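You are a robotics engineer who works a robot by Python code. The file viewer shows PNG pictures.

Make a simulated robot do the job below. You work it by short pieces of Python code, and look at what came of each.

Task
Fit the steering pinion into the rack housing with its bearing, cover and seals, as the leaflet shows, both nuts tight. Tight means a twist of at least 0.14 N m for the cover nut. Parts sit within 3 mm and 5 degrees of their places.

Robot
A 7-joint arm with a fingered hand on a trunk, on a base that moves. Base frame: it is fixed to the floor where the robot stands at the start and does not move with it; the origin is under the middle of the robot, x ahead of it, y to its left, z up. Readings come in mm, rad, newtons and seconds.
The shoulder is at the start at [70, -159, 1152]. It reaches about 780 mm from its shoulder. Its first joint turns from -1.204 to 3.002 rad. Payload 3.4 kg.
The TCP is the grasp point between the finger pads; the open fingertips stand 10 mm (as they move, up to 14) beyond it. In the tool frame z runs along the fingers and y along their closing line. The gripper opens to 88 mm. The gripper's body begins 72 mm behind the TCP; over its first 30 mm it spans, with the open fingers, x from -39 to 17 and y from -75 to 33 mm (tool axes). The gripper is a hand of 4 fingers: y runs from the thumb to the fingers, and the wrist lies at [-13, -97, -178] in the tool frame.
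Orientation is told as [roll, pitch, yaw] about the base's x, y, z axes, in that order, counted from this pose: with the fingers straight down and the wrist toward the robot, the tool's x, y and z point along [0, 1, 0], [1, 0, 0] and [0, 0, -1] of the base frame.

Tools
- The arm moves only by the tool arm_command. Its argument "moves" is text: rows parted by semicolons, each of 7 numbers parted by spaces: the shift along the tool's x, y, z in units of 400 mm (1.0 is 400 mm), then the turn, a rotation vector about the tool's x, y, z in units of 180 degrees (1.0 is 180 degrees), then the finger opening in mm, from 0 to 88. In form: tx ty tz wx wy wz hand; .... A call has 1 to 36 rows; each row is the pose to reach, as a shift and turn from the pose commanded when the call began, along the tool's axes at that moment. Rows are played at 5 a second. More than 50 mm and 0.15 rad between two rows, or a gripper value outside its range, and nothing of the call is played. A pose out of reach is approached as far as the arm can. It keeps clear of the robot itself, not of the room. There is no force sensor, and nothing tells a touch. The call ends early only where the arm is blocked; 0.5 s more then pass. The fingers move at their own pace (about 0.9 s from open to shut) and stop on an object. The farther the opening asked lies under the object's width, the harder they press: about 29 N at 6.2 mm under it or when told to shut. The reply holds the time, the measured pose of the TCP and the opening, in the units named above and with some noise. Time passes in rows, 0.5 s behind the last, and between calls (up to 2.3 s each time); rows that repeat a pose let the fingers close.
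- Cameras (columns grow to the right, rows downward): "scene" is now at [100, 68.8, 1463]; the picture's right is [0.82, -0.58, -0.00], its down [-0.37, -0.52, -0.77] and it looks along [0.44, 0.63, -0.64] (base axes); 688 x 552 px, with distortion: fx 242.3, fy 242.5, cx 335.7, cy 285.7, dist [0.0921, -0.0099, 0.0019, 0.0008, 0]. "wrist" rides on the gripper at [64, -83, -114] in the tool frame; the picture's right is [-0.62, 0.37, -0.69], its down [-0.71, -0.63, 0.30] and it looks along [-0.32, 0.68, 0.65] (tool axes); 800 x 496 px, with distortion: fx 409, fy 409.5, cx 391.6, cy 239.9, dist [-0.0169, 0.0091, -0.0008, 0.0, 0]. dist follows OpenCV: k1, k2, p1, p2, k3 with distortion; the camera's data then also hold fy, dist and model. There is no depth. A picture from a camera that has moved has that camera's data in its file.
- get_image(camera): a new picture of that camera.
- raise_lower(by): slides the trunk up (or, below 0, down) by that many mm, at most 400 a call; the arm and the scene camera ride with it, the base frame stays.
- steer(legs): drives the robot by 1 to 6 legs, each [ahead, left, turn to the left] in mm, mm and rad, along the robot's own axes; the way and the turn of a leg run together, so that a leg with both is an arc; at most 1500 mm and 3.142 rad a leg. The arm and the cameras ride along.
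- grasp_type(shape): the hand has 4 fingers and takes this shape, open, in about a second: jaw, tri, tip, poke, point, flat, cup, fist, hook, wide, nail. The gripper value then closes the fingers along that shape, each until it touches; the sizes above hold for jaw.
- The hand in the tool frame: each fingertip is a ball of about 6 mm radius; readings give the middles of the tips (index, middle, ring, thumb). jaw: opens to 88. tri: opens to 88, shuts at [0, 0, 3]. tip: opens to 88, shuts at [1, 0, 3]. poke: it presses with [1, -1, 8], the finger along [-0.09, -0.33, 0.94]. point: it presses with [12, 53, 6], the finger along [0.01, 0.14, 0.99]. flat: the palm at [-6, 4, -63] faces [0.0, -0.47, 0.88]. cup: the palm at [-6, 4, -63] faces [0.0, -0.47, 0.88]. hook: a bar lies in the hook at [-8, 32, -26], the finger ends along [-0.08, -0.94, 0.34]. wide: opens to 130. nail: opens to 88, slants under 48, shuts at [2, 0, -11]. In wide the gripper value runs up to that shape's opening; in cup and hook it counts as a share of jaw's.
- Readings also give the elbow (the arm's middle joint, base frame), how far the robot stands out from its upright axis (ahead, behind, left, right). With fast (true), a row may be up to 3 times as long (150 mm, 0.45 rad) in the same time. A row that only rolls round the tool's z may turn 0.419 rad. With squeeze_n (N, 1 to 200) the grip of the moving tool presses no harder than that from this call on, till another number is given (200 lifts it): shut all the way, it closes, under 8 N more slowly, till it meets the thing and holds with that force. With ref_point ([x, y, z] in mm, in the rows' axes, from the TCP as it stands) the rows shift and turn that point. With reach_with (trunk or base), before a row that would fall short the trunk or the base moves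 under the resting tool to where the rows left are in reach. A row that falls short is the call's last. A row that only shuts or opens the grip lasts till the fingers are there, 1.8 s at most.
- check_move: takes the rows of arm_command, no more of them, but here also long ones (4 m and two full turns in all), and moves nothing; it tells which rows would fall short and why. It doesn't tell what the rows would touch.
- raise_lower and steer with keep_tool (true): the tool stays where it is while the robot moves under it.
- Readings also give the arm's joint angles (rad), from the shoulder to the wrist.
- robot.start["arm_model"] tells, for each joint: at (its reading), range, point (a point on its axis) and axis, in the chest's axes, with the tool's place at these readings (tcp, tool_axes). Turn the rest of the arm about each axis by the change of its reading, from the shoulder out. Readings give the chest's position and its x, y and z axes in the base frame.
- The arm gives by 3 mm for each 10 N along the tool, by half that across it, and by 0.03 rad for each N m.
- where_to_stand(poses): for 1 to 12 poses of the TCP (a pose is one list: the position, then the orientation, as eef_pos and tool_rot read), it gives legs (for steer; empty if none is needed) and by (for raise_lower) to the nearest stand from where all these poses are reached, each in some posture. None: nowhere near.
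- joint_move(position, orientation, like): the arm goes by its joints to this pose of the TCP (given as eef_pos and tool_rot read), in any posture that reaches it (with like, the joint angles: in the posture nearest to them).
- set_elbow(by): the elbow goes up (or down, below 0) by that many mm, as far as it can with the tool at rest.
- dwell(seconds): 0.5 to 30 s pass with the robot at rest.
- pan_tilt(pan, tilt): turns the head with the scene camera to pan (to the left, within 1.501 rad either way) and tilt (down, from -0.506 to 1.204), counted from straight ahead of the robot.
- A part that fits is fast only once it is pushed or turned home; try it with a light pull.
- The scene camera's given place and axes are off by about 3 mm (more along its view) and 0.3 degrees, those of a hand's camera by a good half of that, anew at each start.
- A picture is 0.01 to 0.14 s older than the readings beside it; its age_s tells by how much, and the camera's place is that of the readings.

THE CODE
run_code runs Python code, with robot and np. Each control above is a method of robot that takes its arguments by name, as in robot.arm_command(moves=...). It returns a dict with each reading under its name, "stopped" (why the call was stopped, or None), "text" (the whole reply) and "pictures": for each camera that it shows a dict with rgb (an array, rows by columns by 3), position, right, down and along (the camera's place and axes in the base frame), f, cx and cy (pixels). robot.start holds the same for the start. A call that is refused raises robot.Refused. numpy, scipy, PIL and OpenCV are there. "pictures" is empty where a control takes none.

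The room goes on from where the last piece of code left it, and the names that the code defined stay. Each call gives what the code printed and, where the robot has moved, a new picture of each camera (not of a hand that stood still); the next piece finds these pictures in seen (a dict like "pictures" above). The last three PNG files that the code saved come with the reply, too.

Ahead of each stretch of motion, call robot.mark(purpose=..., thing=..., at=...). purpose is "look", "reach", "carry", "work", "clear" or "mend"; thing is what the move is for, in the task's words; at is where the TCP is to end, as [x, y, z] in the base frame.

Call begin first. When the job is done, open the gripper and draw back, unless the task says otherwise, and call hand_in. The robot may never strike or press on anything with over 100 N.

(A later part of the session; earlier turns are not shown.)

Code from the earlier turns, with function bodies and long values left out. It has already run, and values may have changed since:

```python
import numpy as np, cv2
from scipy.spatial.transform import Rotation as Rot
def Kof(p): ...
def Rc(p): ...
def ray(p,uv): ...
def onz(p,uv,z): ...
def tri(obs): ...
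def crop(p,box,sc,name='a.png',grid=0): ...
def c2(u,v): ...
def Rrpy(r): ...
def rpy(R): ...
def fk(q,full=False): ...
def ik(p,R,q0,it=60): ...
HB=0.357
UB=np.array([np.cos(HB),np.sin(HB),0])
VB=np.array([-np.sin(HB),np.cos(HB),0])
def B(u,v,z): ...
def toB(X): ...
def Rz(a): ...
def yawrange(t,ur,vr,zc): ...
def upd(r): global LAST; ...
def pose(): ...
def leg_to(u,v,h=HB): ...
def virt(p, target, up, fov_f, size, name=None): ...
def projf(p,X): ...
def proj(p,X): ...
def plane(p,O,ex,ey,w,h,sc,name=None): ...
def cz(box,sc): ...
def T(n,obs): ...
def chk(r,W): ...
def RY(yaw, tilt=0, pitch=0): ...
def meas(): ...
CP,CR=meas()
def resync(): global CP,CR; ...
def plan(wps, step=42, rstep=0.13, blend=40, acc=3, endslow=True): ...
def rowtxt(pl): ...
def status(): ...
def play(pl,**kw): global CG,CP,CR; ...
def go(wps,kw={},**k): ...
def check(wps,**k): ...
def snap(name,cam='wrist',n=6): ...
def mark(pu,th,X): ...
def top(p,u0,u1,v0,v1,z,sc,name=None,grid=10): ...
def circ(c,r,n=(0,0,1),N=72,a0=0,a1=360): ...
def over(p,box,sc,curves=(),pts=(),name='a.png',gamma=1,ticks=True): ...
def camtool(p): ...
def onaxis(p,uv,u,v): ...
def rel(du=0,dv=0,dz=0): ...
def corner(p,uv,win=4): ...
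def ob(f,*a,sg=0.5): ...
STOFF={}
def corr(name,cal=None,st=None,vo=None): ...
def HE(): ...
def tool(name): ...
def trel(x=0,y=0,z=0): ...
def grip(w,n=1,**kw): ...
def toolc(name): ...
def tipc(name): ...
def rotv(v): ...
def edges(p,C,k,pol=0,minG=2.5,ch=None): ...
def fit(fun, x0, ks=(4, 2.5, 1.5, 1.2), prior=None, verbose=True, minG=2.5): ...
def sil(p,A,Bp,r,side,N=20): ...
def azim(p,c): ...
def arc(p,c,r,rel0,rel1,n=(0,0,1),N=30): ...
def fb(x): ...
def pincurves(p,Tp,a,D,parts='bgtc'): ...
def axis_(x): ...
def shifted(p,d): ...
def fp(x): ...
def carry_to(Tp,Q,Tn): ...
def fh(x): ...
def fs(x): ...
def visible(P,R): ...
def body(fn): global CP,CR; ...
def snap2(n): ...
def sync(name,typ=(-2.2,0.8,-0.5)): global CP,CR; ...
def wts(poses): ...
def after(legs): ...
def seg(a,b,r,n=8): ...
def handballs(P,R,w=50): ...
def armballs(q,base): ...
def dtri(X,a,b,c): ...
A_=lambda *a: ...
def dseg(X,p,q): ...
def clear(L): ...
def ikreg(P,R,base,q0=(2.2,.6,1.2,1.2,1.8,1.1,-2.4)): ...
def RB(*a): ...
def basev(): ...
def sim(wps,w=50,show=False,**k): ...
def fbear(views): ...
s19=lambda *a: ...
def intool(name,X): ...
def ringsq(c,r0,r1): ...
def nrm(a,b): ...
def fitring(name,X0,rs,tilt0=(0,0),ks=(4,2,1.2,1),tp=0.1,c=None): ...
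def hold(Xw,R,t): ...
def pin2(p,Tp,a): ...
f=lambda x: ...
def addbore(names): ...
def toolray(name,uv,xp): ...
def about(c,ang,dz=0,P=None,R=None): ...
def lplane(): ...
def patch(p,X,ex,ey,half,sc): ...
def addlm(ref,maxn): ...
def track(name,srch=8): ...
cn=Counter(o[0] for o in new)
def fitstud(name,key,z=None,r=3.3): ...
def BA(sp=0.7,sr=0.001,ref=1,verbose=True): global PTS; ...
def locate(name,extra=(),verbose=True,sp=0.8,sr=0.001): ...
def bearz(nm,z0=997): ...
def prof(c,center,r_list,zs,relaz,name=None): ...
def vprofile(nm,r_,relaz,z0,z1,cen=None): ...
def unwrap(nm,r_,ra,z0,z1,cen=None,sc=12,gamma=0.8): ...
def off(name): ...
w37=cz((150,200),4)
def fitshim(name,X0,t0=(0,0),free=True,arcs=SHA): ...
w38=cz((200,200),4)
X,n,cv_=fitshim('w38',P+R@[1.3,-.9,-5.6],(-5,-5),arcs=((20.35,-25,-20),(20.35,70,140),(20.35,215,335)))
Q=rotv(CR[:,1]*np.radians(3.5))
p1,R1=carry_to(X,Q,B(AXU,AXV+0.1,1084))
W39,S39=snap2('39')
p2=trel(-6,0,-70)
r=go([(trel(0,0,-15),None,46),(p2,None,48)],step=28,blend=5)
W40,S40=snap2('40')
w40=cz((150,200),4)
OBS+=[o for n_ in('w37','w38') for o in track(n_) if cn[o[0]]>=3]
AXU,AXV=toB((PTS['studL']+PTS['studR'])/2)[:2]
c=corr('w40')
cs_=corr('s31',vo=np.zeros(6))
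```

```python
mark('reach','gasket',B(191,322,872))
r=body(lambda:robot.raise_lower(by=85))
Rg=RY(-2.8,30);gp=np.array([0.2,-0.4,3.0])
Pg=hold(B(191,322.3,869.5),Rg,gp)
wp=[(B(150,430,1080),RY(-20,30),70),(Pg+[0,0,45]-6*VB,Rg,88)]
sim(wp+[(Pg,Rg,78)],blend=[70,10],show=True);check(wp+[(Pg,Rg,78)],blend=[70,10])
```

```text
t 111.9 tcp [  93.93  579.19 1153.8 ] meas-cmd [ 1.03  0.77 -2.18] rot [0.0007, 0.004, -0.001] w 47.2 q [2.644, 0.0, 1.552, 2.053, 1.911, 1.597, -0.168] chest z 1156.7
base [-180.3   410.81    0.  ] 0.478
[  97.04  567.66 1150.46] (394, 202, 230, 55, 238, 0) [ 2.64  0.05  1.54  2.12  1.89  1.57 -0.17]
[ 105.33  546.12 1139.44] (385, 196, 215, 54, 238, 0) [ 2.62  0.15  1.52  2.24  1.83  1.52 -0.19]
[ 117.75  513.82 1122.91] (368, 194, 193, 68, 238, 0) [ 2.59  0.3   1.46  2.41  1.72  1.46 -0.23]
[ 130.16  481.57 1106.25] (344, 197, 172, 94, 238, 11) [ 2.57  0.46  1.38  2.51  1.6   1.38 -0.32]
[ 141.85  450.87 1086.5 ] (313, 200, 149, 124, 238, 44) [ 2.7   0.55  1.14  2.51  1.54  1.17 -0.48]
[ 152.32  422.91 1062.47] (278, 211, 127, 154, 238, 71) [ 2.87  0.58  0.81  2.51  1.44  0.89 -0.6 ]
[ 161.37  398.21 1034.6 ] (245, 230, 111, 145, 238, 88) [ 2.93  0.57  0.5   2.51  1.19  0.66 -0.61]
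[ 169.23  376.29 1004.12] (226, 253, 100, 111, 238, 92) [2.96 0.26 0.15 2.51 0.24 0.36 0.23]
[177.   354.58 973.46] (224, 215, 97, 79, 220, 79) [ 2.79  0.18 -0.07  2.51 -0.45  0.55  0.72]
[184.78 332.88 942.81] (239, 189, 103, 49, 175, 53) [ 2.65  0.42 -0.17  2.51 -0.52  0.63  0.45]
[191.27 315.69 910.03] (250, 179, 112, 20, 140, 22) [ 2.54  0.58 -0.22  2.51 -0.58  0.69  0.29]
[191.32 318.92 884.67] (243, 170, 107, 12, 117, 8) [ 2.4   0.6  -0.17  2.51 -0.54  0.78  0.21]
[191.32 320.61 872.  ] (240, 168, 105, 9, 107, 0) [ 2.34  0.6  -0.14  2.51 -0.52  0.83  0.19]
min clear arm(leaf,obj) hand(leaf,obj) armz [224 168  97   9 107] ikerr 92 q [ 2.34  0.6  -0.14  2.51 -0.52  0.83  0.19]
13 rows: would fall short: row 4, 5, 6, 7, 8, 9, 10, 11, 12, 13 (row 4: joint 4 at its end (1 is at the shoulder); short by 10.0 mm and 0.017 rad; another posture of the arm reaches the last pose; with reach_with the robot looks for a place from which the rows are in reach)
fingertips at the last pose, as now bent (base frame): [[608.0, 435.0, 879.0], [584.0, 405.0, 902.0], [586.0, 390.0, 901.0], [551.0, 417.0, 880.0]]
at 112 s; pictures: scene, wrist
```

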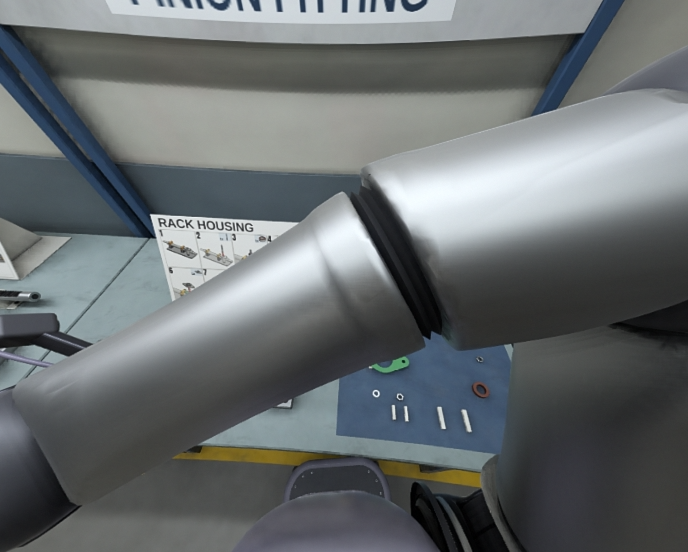

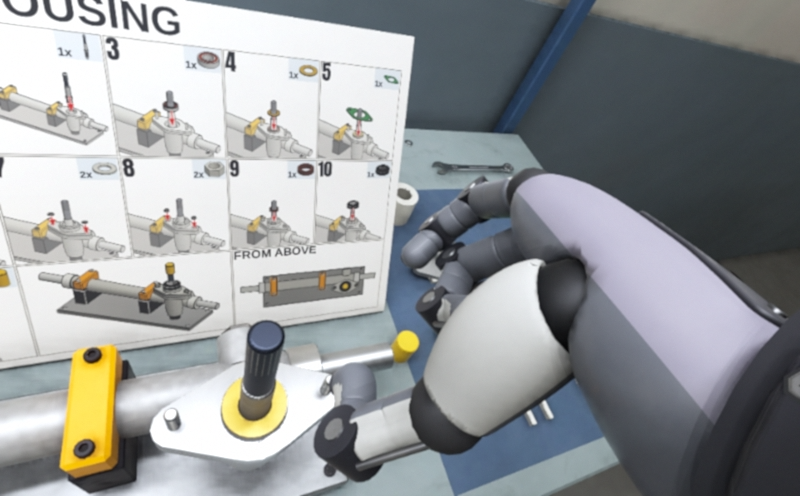

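```python
r=body(lambda:robot.steer(legs=[leg_to(-292,452,HB+0.06)]))
r=upd(robot.grasp_type(shape='tip'));CG=88
CURST=4
W41,S41=snap2('41')
STOFF[4]=np.zeros(3);c=locate('w41',sp=3,sr=.003)
def sync(name,typ=(0.5,1.0,-0.5)):
    global CP,CR
    P,R=toolc(name);CP=P-(typ[0]*UB+typ[1]*VB+np.array([0,0,typ[2]]))
    e=Rot.from_matrix(R@CR.T).as_rotvec();CR=Rz(e[2])@CR
sync('w41');status()
wp=[(B(110,450,1080),RY(-22,30),85),(Pg+[0,0,45]-6*VB,Rg,80)]
sim(wp+[(Pg,Rg,78)],blend=[70,10],show=True);check(wp+[(Pg,Rg,78)],blend=[70,10])
```

```text
t 113.5 tcp [  -8.46  604.57 1156.  ] meas-cmd [ 2.44 -1.63  0.02] rot [0.0029, -0.0058, 0.001] w 47.2 q [2.649, -0.003, 1.555, 2.053, 1.909, 1.599, -0.162] chest z 1156.0
base [-294.25  456.41    0.  ] 0.414
locate w41 36 rms 0.21 [0.4171, -0.1936, 0.0427, 0.0004, -0.0003, -0.0005]
t 114.4 tcp [  -6.93  604.65 1155.4 ] meas-cmd [ 0.42  1.24 -0.59] rot [0.0011, -0.0027, -0.0018] w 83.9 q [2.649, -0.003, 1.555, 2.053, 1.909, 1.599, -0.162] chest z 1156.6
[   0.13  593.62 1151.15] (487, 266, 303, 90, 238, 0) [ 2.63  0.05  1.53  2.11  1.88  1.57 -0.18]
[  15.1   574.06 1141.46] (468, 251, 284, 83, 238, 0) [ 2.61  0.14  1.49  2.21  1.8   1.52 -0.22]
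[  37.55  544.71 1126.92] (440, 233, 256, 85, 238, 0) [ 2.57  0.29  1.41  2.33  1.67  1.44 -0.29]
[  59.99  515.37 1112.38] (412, 222, 228, 100, 238, 0) [ 2.52  0.46  1.31  2.43  1.52  1.37 -0.39]
[  82.18  486.16 1097.22] (383, 218, 200, 109, 238, 0) [ 2.48  0.63  1.2   2.5   1.36  1.29 -0.53]
[ 102.57  457.96 1078.16] (351, 218, 172, 126, 238, 6) [ 2.48  0.78  1.04  2.51  1.22  1.16 -0.69]
[ 120.6   431.34 1054.9 ] (324, 226, 145, 148, 238, 6) [ 2.5   0.9   0.86  2.51  1.08  1.02 -0.81]
[ 136.    406.71 1027.88] (306, 240, 123, 151, 238, 0) [ 2.45  1.03  0.73  2.51  0.94  0.93 -0.94]
[150.23 383.02 999.36] (287, 256, 107, 117, 234, 0) [ 2.41  1.14  0.63  2.45  0.84  0.81 -1.09]
[164.45 359.34 970.85] (273, 255, 100, 84, 206, 0) [ 2.37  1.21  0.55  2.36  0.8   0.67 -1.24]
[178.68 335.66 942.34] (264, 223, 103, 53, 177, 0) [ 2.33  1.23  0.48  2.25  0.8   0.51 -1.38]
[191.14 315.7  911.37] (257, 194, 112, 24, 146, 0) [ 2.25  1.21  0.44  2.13  0.78  0.35 -1.45]
[191.32 318.86 885.12] (246, 176, 107, 13, 120, 0) [ 2.06  1.21  0.56  2.09  0.62  0.35 -1.34]
[191.32 320.61 872.  ] (240, 168, 105, 9, 107, 0) [ 1.97  1.2   0.62  2.07  0.54  0.35 -1.28]
min clear arm(leaf,obj) hand(leaf,obj) armz [240 168 100   9 107] ikerr 6 q [ 1.97  1.2   0.62  2.07  0.54  0.35 -1.28]
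14 rows: would fall short: row 6, 7, 8, 9, 10 (row 6: joint 4 at its end (1 is at the shoulder); short by 26.0 mm and 0.052 rad; another posture of the arm reaches the last pose; with reach_with the robot looks for a place from which the rows are in reach)
fingertips at the last pose, as now bent (base frame): [[625.0, 446.0, 870.0], [585.0, 405.0, 902.0], [587.0, 389.0, 902.0], [532.0, 417.0, 870.0]]
at 114 s; pictures: scene, wrist
```

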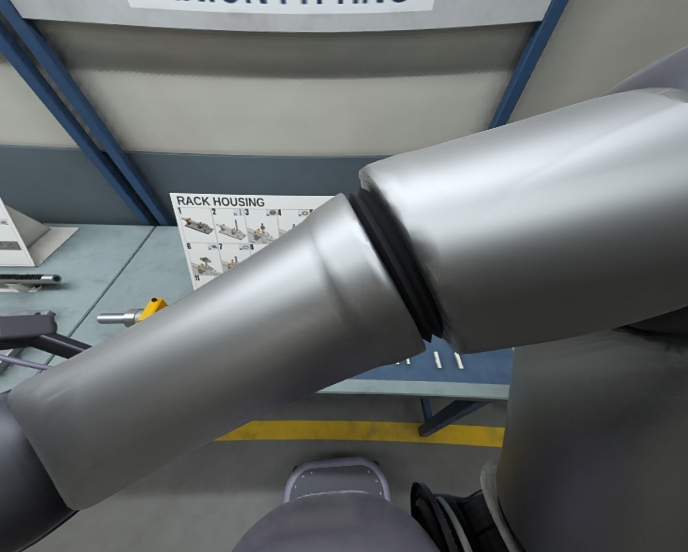

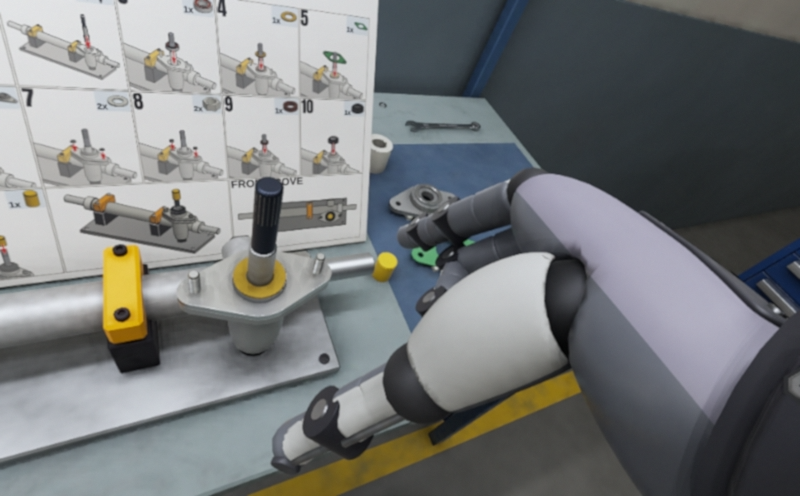

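```python
wp=[(B(165,480,1110),RY(-15,30),85),(Pg+[0,0,42],Rg,80)]
sim(wp+[(Pg,Rg,78)],blend=[80,10]);check(wp+[(Pg,Rg,78)],blend=[80,10])
if 'every row' in robot.check_move(moves=rowtxt(plan(wp,blend=80)))['text']:
    r=go(wp,blend=80);print(r['fingertips'])
    W42,S42=snap2('42')
```

```text
min clear arm(leaf,obj) hand(leaf,obj) armz [240 168  80   9 107] ikerr 0 q [ 1.86  1.25  0.76  2.07  0.63  0.38 -1.41]
14 rows: every row is in reach
fingertips at the last pose, as now bent (base frame): [[625.0, 446.0, 870.0], [585.0, 405.0, 902.0], [587.0, 389.0, 902.0], [532.0, 417.0, 870.0]]
t 118.3 tcp [193.37 322.14 912.9 ] meas-cmd [ 2.05  1.53 -1.1 ] rot [0.006, -0.0075, 0.0049] w 79.6 q [2.066, 1.285, 0.679, 2.138, 0.852, 0.435, -1.581] chest z 1155.8
[[-0.4, 46.9, 3.0], [-6.7, -3.4, -40.0], [-21.6, -6.2, -46.8], [-0.1, -46.5, 2.7]]
at 118 s; pictures: scene, wrist
```

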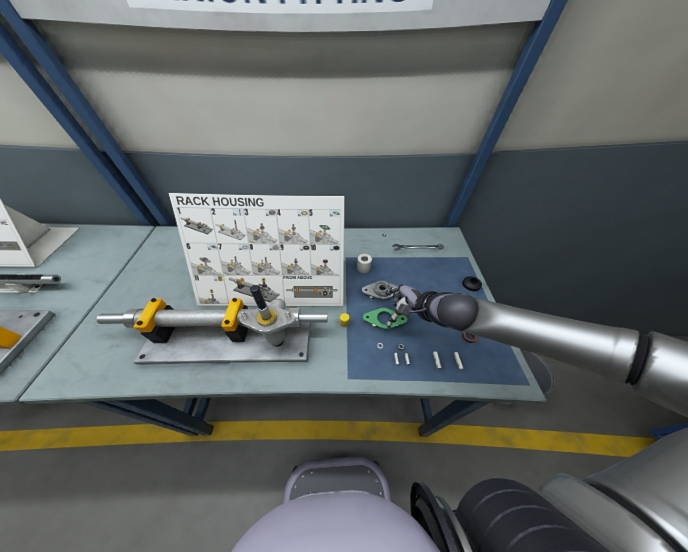

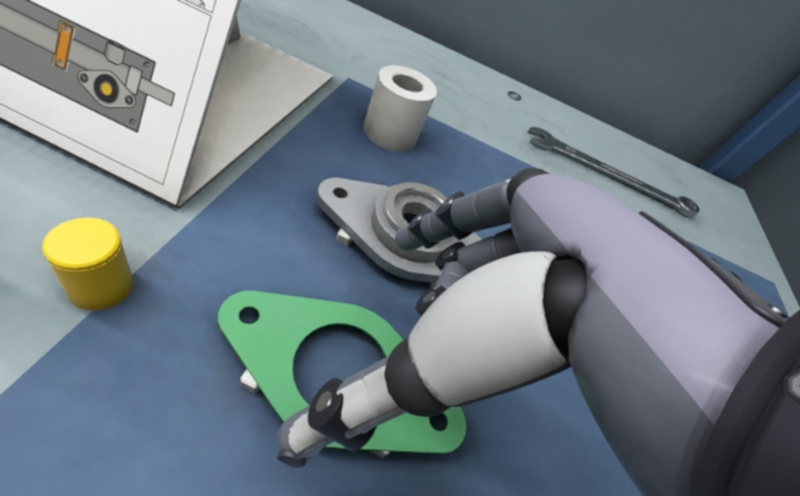

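```python
OBS+=[o for n_ in('w41','w42') for o in track(n_) if cn[o[0]]>=3]
ob('studL','w41',(194.3,274.3),sg=0.6);ob('studR','w41',(321,257),sg=0.6);ob('platescrew','w41',(323.5,358.7),sg=0.6);ob('washer2','w41',(382.7,104.5),'w42',(514,95.5),sg=0.6)
ob('matbl','w42',corner(W42,(347,78)),sg=0.6);ob('standcorner','w42',corner(W42,(333,77)),sg=0.6);ob('benchbr','w42',corner(W42,(743,190)),sg=1);ob('leafbr','w42',corner(W42,(178,205)),sg=1)
ob('coverL','w42',(340,192.7),sg=0.5);ob('gasketL','w42',(248.5,315),sg=0.5)
BA()
def frame(x):
    # x: u,v,z,yaw(deg),tilt u,tilt v (%)
    n=nrm(x[4],x[5]);ey=Rz(np.radians(x[3]))@VB;ey=ey-n*(ey@n);ey/=np.linalg.norm(ey);return B(*x[:3]),np.cross(ey,n),ey,n
def rhomb(x,Rm,Re,Ls=48.05,dz=0):
    O,ex,ey,n=frame(x);O=O+n*dz;al=np.arcsin((Rm-Re)/Ls);out={}
    pt=lambda c,r_,a:O+c*ey+r_*(np.cos(a)[:,None]*ex+np.sin(a)[:,None]*ey)
    for nm,sx,sy in(('farL',1,1),('farR',1,-1),('nearL',-1,1),('nearR',-1,-1)):
        d=sx*np.cos(al)*ex+sy*np.sin(al)*ey;A=O+Rm*d;Bq=O+sy*Ls*ey+Re*d;out[nm]=A+np.linspace(0,1,25)[:,None]*(Bq-A)
    out['endL']=pt(Ls,Re,np.linspace(al,np.pi-al,25));out['endR']=pt(-Ls,Re,-np.linspace(al,np.pi-al,25))
    out['far']=pt(0,Rm,np.linspace(-al,al,15));out['near']=pt(0,Rm,np.pi+np.linspace(-al,al,15))
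    out['hole']=lambda c,r_,a0=0,a1=360,N=36:pt(c*Ls,r_,np.radians(np.linspace(a0,a1,N)))
    return out
c=corr('w42')
def gk(c,x,D,keys=('farL','endL','nearL','endR','nearR'),arcs=((20,170),)):
    o=rhomb(x,D[0],D[1]);L=[(c,o[k],0) for k in keys]+[(c,o['hole'](1,D[2]),0)]+[(c,o['hole'](0,D[3],*a),0) for a in arcs]
    return L
f=lambda x:gk(c,np.r_[x[:4],0,0],x[4:8],('farL','endL','nearL'),((-20,170),))+[(c,rhomb(np.r_[x[:4],0,0],x[4],x[5])['endR'][6:],0),(c,rhomb(np.r_[x[:4],0,0],x[4],x[5])['nearR'][5:],0),(c,rhomb(np.r_[x[:4],0,0],x[4],x[5])['hole'](-1,x[6],150,360),0)]
xg=fit(f,[191,321.6,870.4,-2.8,33.2,13.3,4.5,21.6],ks=(4,2,1.2,1))
over(c,(200,270,490,470),5,[k[1] for k in f(xg)],name='a.png',gamma=0.9)
print(toB(toolc('w42')[0])-toB(CP))
```

```text
cost 176.6629517293089 1514 {'w': [-0.0822, 0.5696, 1.342, -0.0005, -0.0013, 0.0002], 's': [2.0558, -5.7651, -4.576, 0.0018, -0.0014, 0.0059]} [0.4912, 0.5151, 0.7547, 0.0005, 0.0006, 0.001] {0: [0.1955, -0.605, -0.0014], 2: [0.0348, 0.2252, -0.0001], 3: [0.2319, 0.0888, -0.0004], 4: [0.2612, -0.2496, 0.0001]}
bearing [480.54 532.06 871.87] | benchbr [592.25  -1.78 861.67] | captop [178.68 434.17 893.49] | clampB [187.6  708.4  962.98] | clampF [125.01 708.53 964.28] | coverL [285.31 367.16 876.14] | coverR [284.7  271.63 877.28] | gasketL [193.24 369.55 870.79] | leafbl [236.91 857.35 863.65] | leafbr [232.22 437.36 866.86] | leaftr [ 383.26  435.91 1126.51] | matbl [437.21 425.96 861.68] | matbr [434.49  16.42 861.95] | matfl [ 27.99 429.37 861.78] | matfr [ 25.71  19.42 861.75] | nut2 [212.31  89.35 866.29] | pintop [ 388.68  365.8  1047.5 ] | platescrew [ 82.28 543.86 875.52] | seal [140.64 110.89 868.28] | shim [402.83 194.2  862.36] | standcorner [424.45 435.46 863.95] | studL [ 119.02  656.85 1012.1 ] | studR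 [ 118.47  560.63 1012.28] | washer1 [112.06 342.9  864.04] | washer2 [552.21 279.93 862.23] | 
[('leafbr', 'w11', [-2.1, -0.3])]
voff rms [0.5202, 0.5071, 0.4073, 0.0005, 0.0005, 0.0003]
fit [190.81, 321.592, 870.752, -3.136, 33.055, 13.039, 4.324, 21.554] n [(25, 25), (25, 25), (24, 25), (36, 36), (35, 36), (19, 19), (20, 20), (34, 36)] med 0.12 sd [0.07, 0.02, 0.13, 0.03, 0.06, 0.04, 0.03, 0.04]
[ 2.05  1.04 -0.2 ]
at 118 s; pictures: a.png
```

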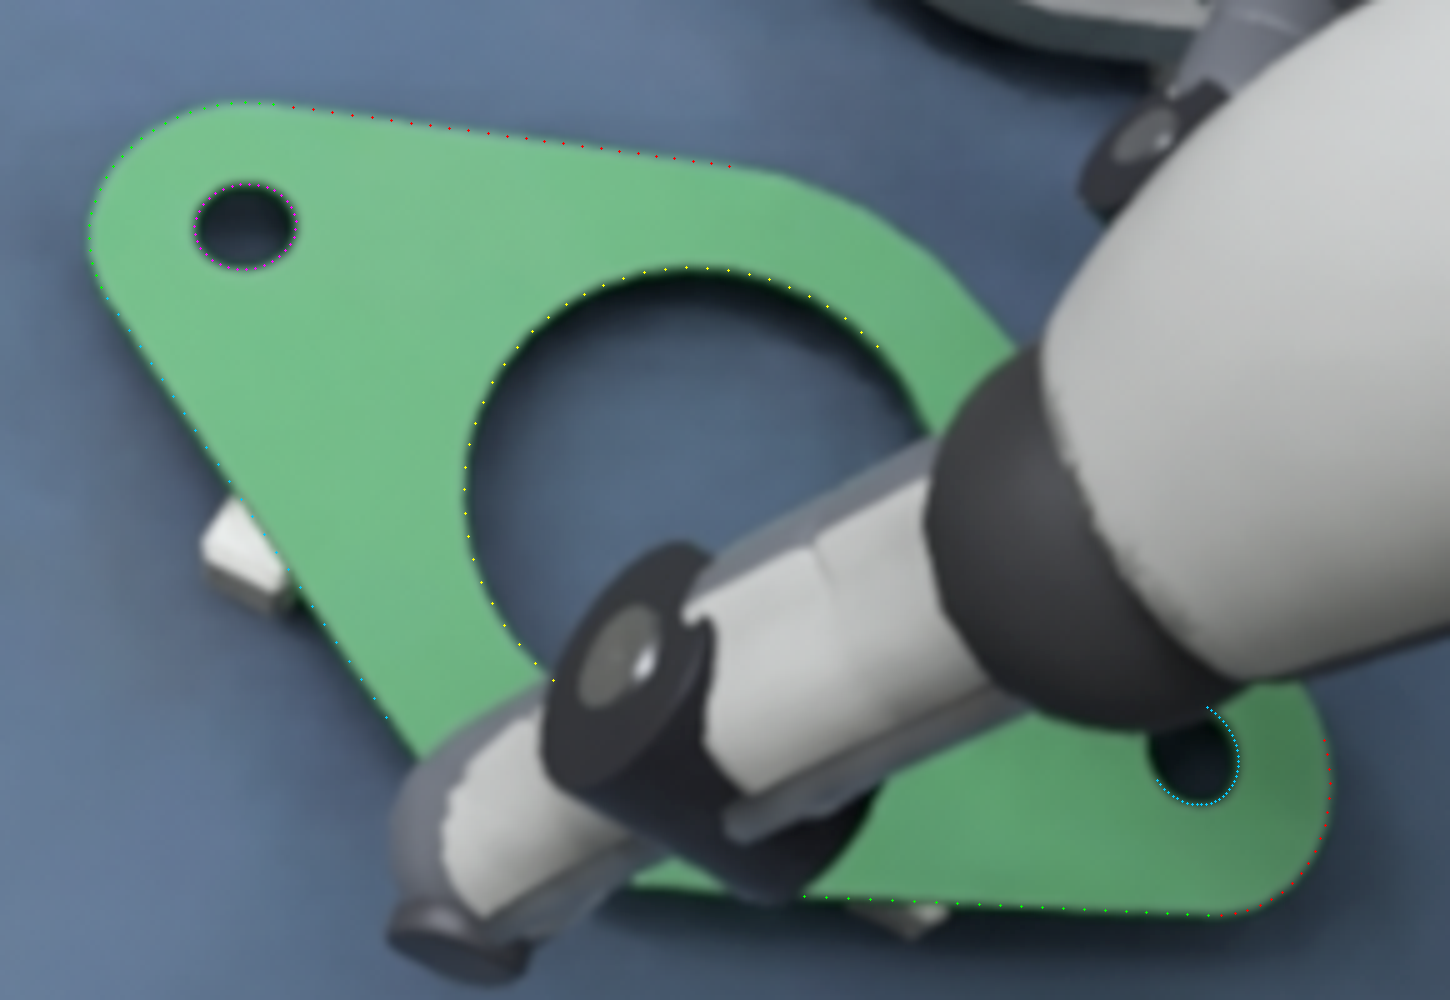

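```python
GD=xg[4:8].copy()
def goal(name,Xw,Rw,t):
    # command that puts tool point t at Xw with real orientation Rw, from the measured offset in picture name
    P,R=toolc(name);Q=Rw@R.T;Rn=Q@CR
    return CP+(Xw-Rw@t-P),Rn
Rg=RY(-3.1,30);gp=np.array([0,0,2.9])
p1,R1=goal('w42',B(190.8,321.6,869.7),Rg,gp);print(toB(p1))
mark('reach','gasket',p1)
r=go([(p1,R1,77)],step=14);print(r['fingertips'])
W43,S43=snap2('43')
c=corr('w43');f2=lambda x:gk(c,np.r_[x[:4],0,0],GD,('farL','endL','nearL'),((0,170),))
x=fit(f2,xg[:4],ks=(4,2,1.2,1));P,R=toolc('w43');O=B(*x[:3])
print([toB(P+R@t)-toB(O) for t in np.array(r['fingertips'])[[0,3]]])
over(c,(200,200,490,470),4,[k[1] for k in f2(x)],name='a.png',gamma=0.9)
```

```text
[188.67 319.11 872.41]
t 119.6 tcp [190.81 321.28 872.6 ] meas-cmd [2.14 2.17 0.19] rot [0.0085, -0.0045, 0.0026] w 77.0 q [1.874, 1.25, 0.744, 2.086, 0.609, 0.389, -1.382] chest z 1155.8
[[0.5, 45.4, 2.9], [-6.7, -3.4, -40.0], [-21.6, -6.2, -46.8], [0.1, -44.7, 2.0]]
fit [191.568, 321.565, 868.924, -3.092] n [(25, 25), (25, 25), (20, 25), (36, 36), (36, 36)] med 0.12 sd [0.11, 0.06, 0.16, 0.06]
[array([45.32, -0.91, -0.06]), array([-44.69,   3.19,   0.52])]
at 120 s; pictures: scene, wrist, a.png
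```

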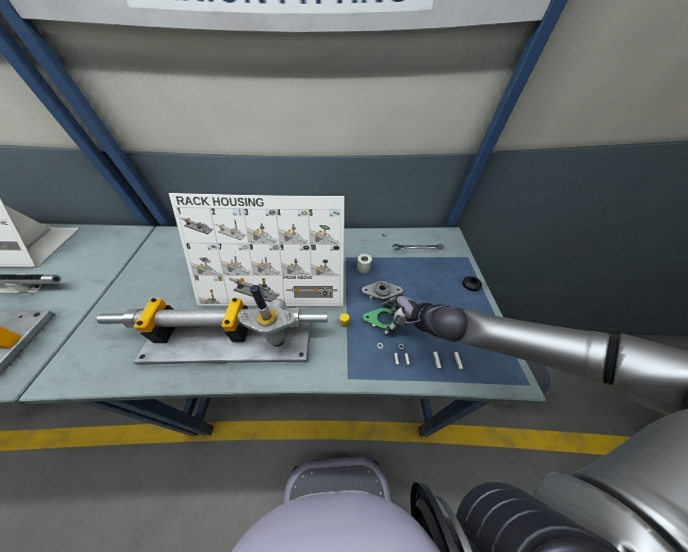

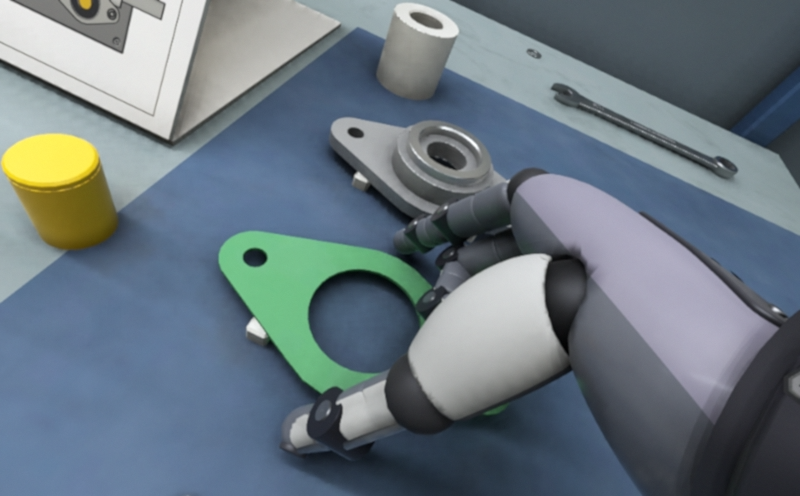

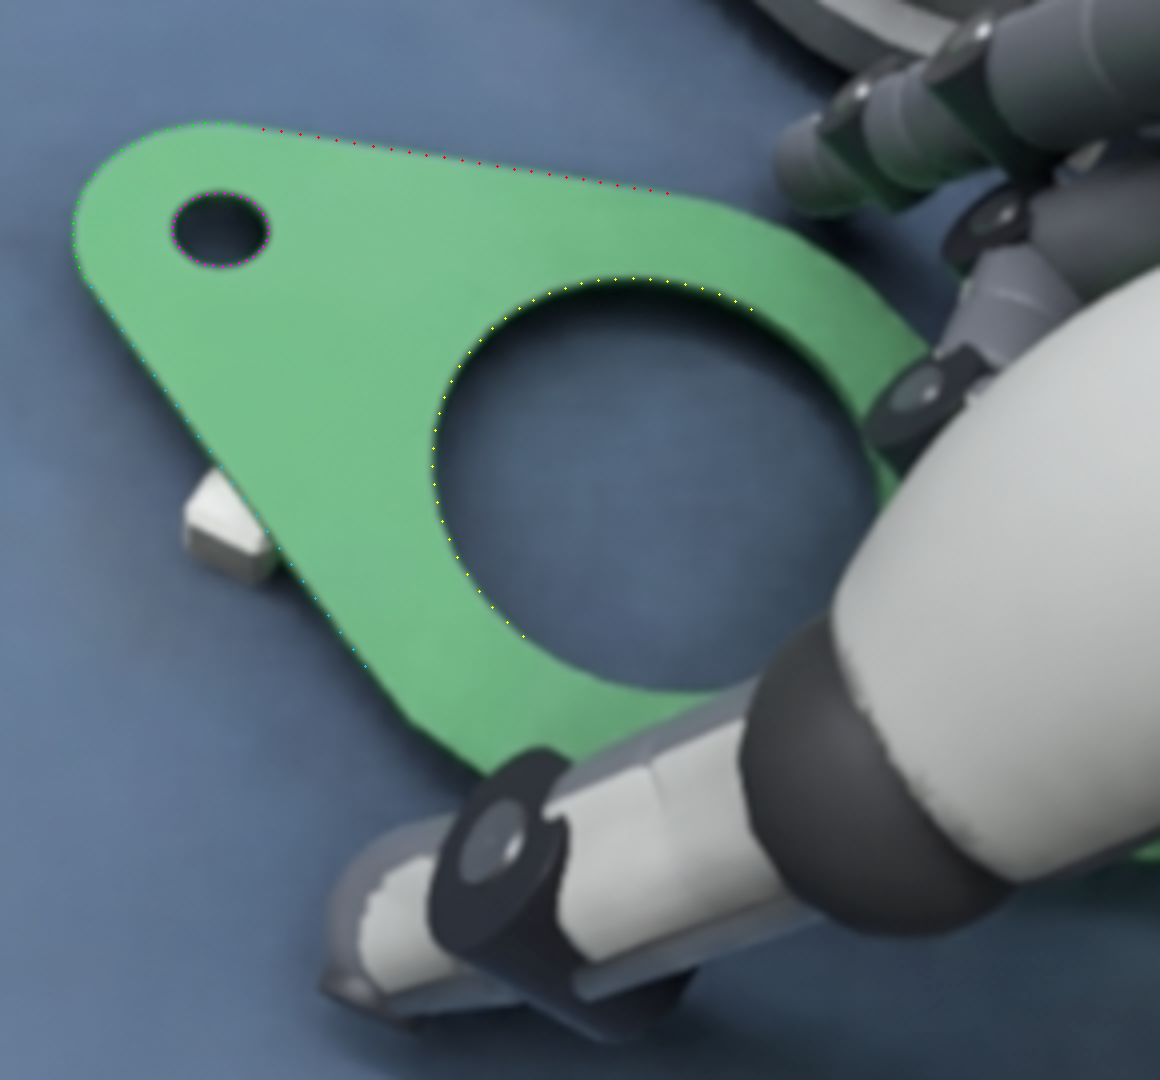

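```python
p1=rel(-0.2,-1.1,-1.2)
r=play([(p1,CR,74),(p1,CR,70),(p1,CR,0)],squeeze_n=12);print(r['fingertips'])
W44,S44=snap2('44')
def fitg(name,x0,keys=('farL','endL','nearL'),arcs=((10,170),),ks=(5,3,1.5,1),extra=None):
    c=corr(name);f=lambda x:gk(c,x,GD,keys,arcs)+(extra(c,x) if extra else [])
    x=fit(f,x0,ks=ks);P,R=toolc(name);O,ex,ey,n=frame(x);print('in tool',R.T@(O-P),'n',R.T@n,'ey',R.T@ey);return x,[k[1] for k in f(x)]
x44,cv_=fitg('w44',np.r_[xg[:4],0,0])
over(corr('w44'),(200,200,490,470),4,cv_,name='a.png',gamma=0.9)
```

```text
t 121.4 tcp [190.21 320.54 872.2 ] meas-cmd [1.74 2.53 0.99] rot [0.0085, -0.0045, 0.0026] w 69.1 q [1.869, 1.253, 0.745, 2.086, 0.6, 0.386, -1.379] chest z 1155.8
[[0.6, 35.1, 3.5], [-7.7, -3.4, -47.0], [-21.4, -5.6, -52.1], [-0.2, -37.2, 2.8]]
fit [191.551, 320.872, 871.94, -0.611, -4.027, -0.406] n [(25, 25), (25, 25), (19, 25), (36, 36), (36, 36)] med 0.12 sd [0.28, 0.09, 0.53, 0.18, 0.48, 0.66]
in tool [ 0.82  0.37 -0.1 ] n [ 0.5  -0.04 -0.87] ey [ 0.86 -0.04  0.5 ]
at 121 s; pictures: scene, wrist, a.png
```

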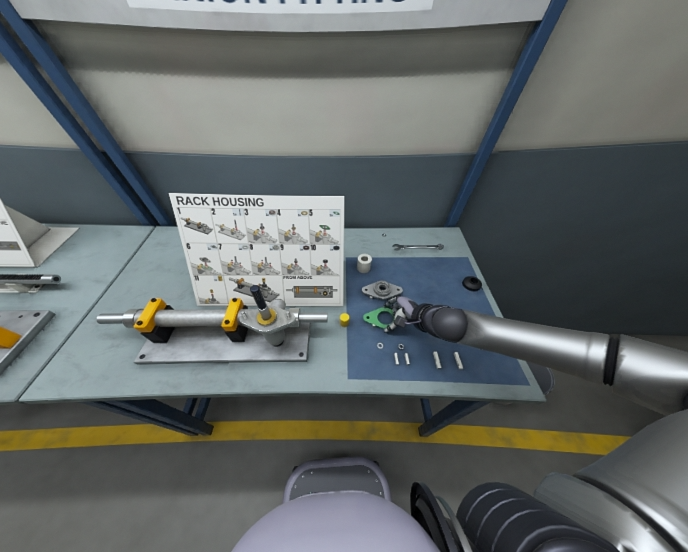

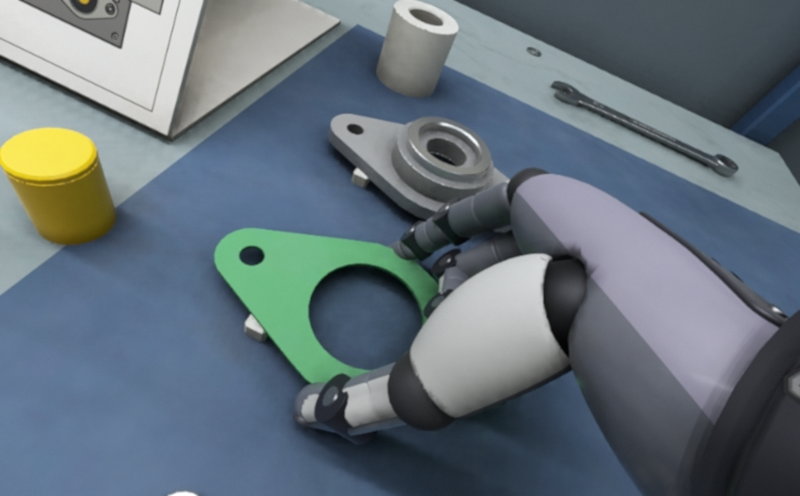

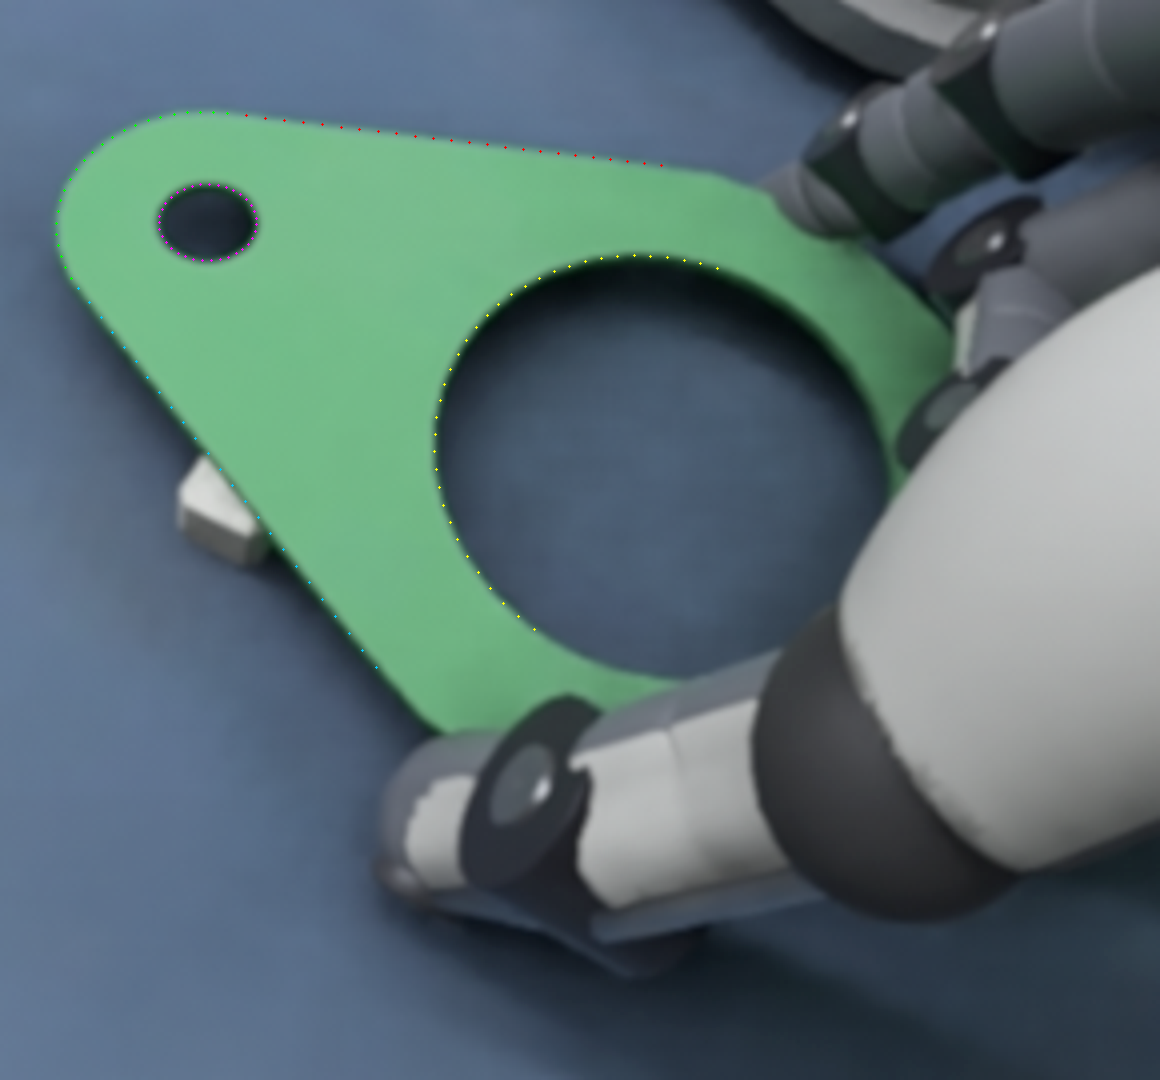

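```python
mark('carry','gasket',rel(dz=45))
r=go([(rel(dz=45),None,0)],step=16);print(r['fingertips'])
W45,S45=snap2('45')
x45,cv_=fitg('w45',x44+[0,0,45,0,0,0],ks=(8,5,3,1.5,1))
over(corr('w45'),(200,200,490,470),4,cv_,name='a.png',gamma=0.9)
```

```text
t 122.9 tcp [190.22 320.   916.1 ] meas-cmd [ 1.76  1.99 -0.11] rot [0.0091, -0.0064, 0.0026] w 65.9 q [2.072, 1.3, 0.682, 2.149, 0.876, 0.452, -1.604] chest z 1156.8
[[-0.2, 35.7, 3.3], [-7.1, -2.3, -49.3], [-20.9, -4.6, -54.6], [-1.4, -36.5, 2.6]]
fit [191.958, 319.894, 915.931, 1.183, -5.07, -4.348] n [(23, 25), (25, 25), (22, 25), (27, 36), (36, 36)] med 0.15 sd [0.35, 0.1, 0.68, 0.25, 0.58, 0.96]
in tool [0.21 1.66 0.48] n [ 0.46 -0.05 -0.89] ey [ 0.88 -0.08  0.46]
at 123 s; pictures: scene, wrist, a.png
```

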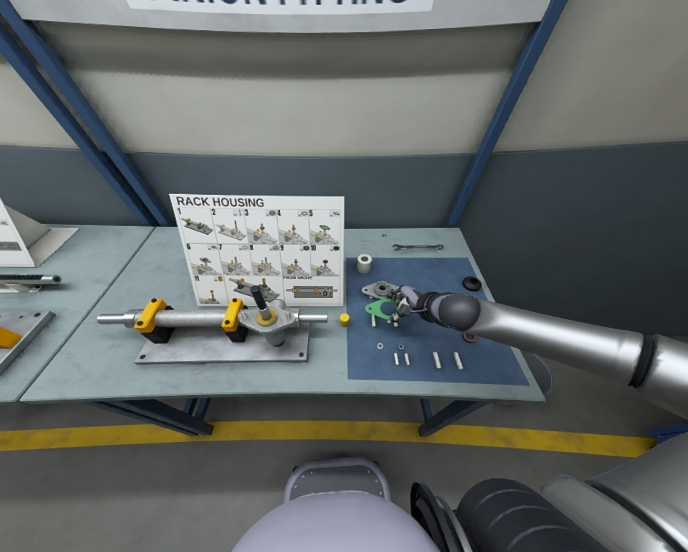

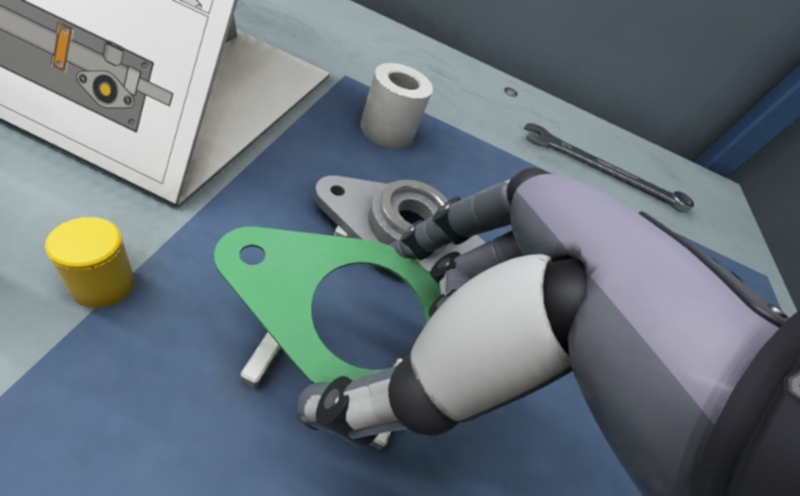

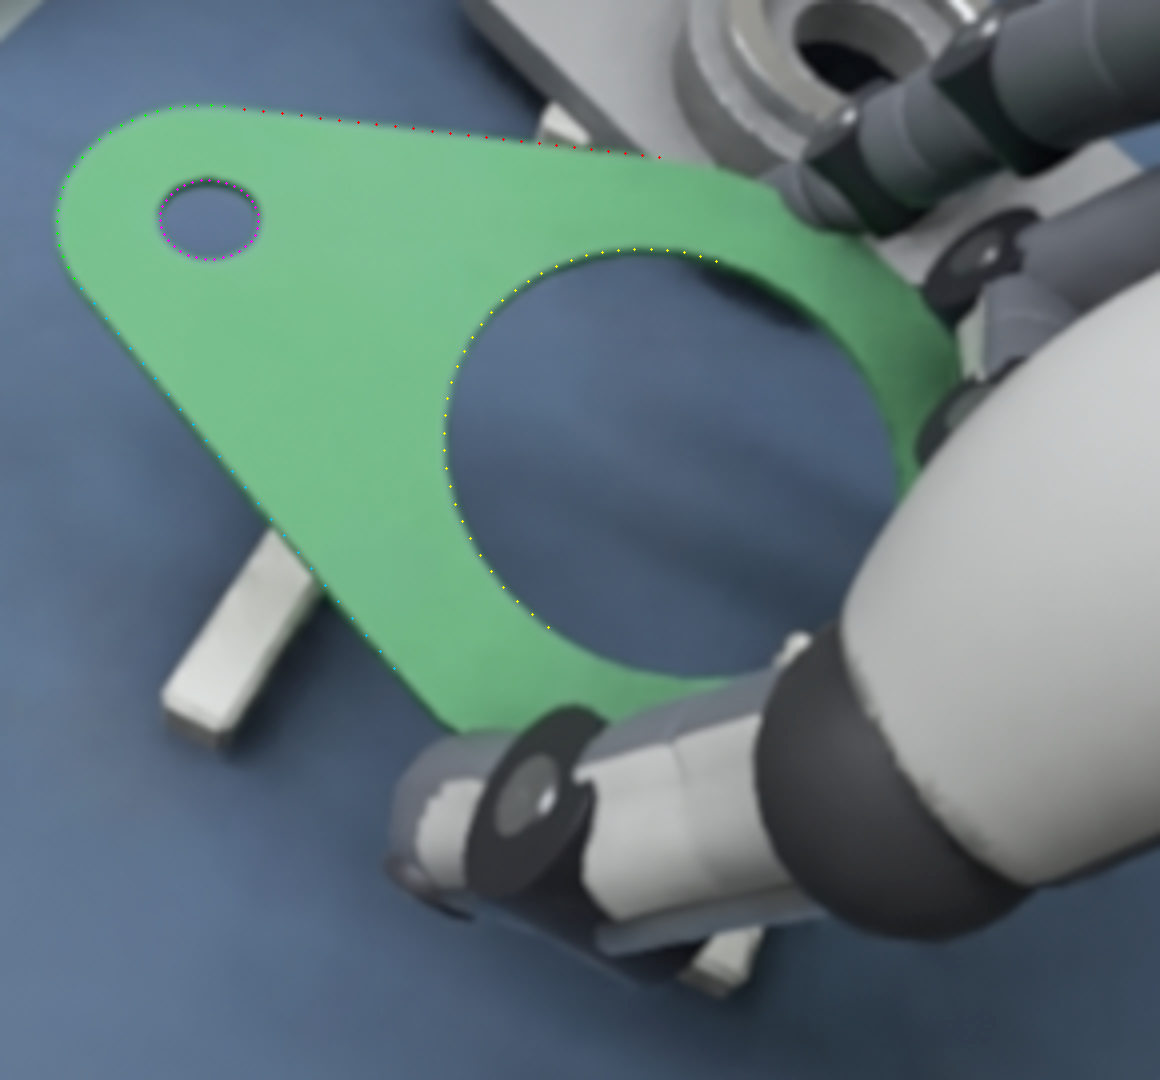

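```python
AXU,AXV=toB((PTS['studL']+PTS['studR'])/2)[:2];SYAW=-np.degrees(np.arctan2(*(toB(PTS['studL'])-toB(PTS['studR']))[:2]));print(SYAW)
def place(x,xt,frac=1):
    O,ex,ey,n=frame(x);O2,ex2,ey2,n2=frame(xt);Q=np.c_[ex2,ey2,n2]@np.c_[ex,ey,n].T
    Q=rotv(Rot.from_matrix(Q).as_rotvec()*frac);return O2+Q@(CP-O),Q@CR
p1,R1=place(x45,[AXU,AXV,1122,SYAW,0,0])
wp=[(B(185,400,1040),None,0),(B(150,520,1128),R1,0),(p1,R1,0)]
sim(wp,blend=[60,40]);check(wp+[(p1-[0,0,120],R1,0)],blend=[60,40,0])
mark('carry','gasket',p1)
r=go(wp,blend=[60,40],step=32,acc=4);print(r['fingertips'])
W46,S46=snap2('46')
```

```text
-0.32581476247228114
min clear arm(leaf,obj) hand(leaf,obj) armz [257 165 109  10 163] ikerr 0 q [ 2.42  0.34  1.23  2.05  1.53  0.96 -1.02]
15 rows: every row is in reach
fingertips at the last pose, as now bent (base frame): [[442.0, 683.0, 997.0], [416.0, 644.0, 1042.0], [418.0, 629.0, 1041.0], [373.0, 663.0, 1001.0]]
t 126.7 tcp [ 116.14  608.69 1122.8 ] meas-cmd [0.91 1.72 0.26] rot [0.0007, -0.0059, 0.0066] w 66.6 q [2.428, 0.332, 1.218, 2.054, 1.534, 0.951, -1.014] chest z 1156.9
[[-0.5, 35.1, 4.4], [-7.1, -2.3, -49.3], [-20.9, -4.6, -54.6], [-0.6, -36.3, 3.2]]
at 127 s; pictures: scene, wrist
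```

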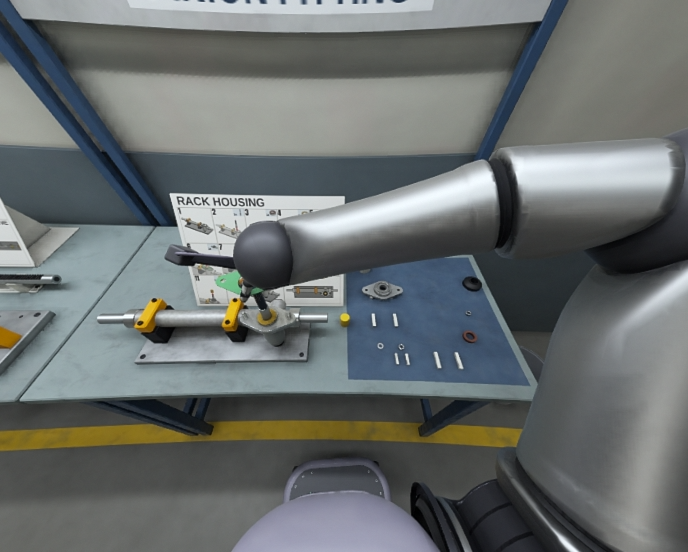

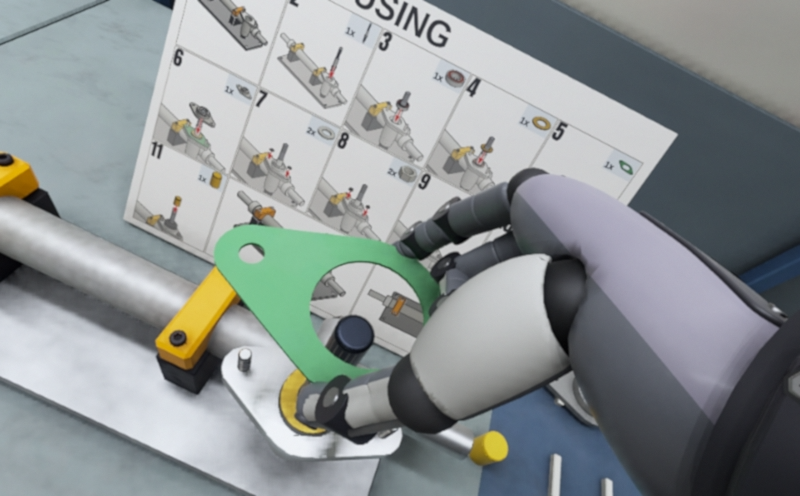

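```python
c=locate('w46',[('studL',(244.8,353.5),0.5),('clampF',(178.3,338),0.7)])
def gex(c,x):
    o=rhomb(x,GD[0],GD[1]);return [(c,o['hole'](0,GD[3],-75,10),0),(c,o['hole'](0,GD[3],170,195,10),0),(c,o['farR'][1:7],0)]
x46,cv_=fitg('w46',[AXU,AXV,1122,SYAW,0,0],extra=gex)
over(corr('w46'),(200,200,490,470),4,cv_,name='a.png',gamma=0.9)
```

```text
locate w46 39 rms 0.87 [-0.1381, 0.129, -0.4941, -0.0014, 0.0011, -0.0013]
fit [115.633, 608.86, 1123.928, -1.473, -1.232, 0.602] n [(23, 25), (22, 25), (14, 25), (25, 36), (24, 36), (33, 36), (0, 10), (2, 6)] med 0.17 sd [0.11, 0.06, 0.17, 0.16, 0.42, 0.38]
in tool [ 0.68  0.23 -0.93] n [ 0.46 -0.06 -0.89] ey [ 0.88 -0.06  0.46]
at 127 s; pictures: a.png
```

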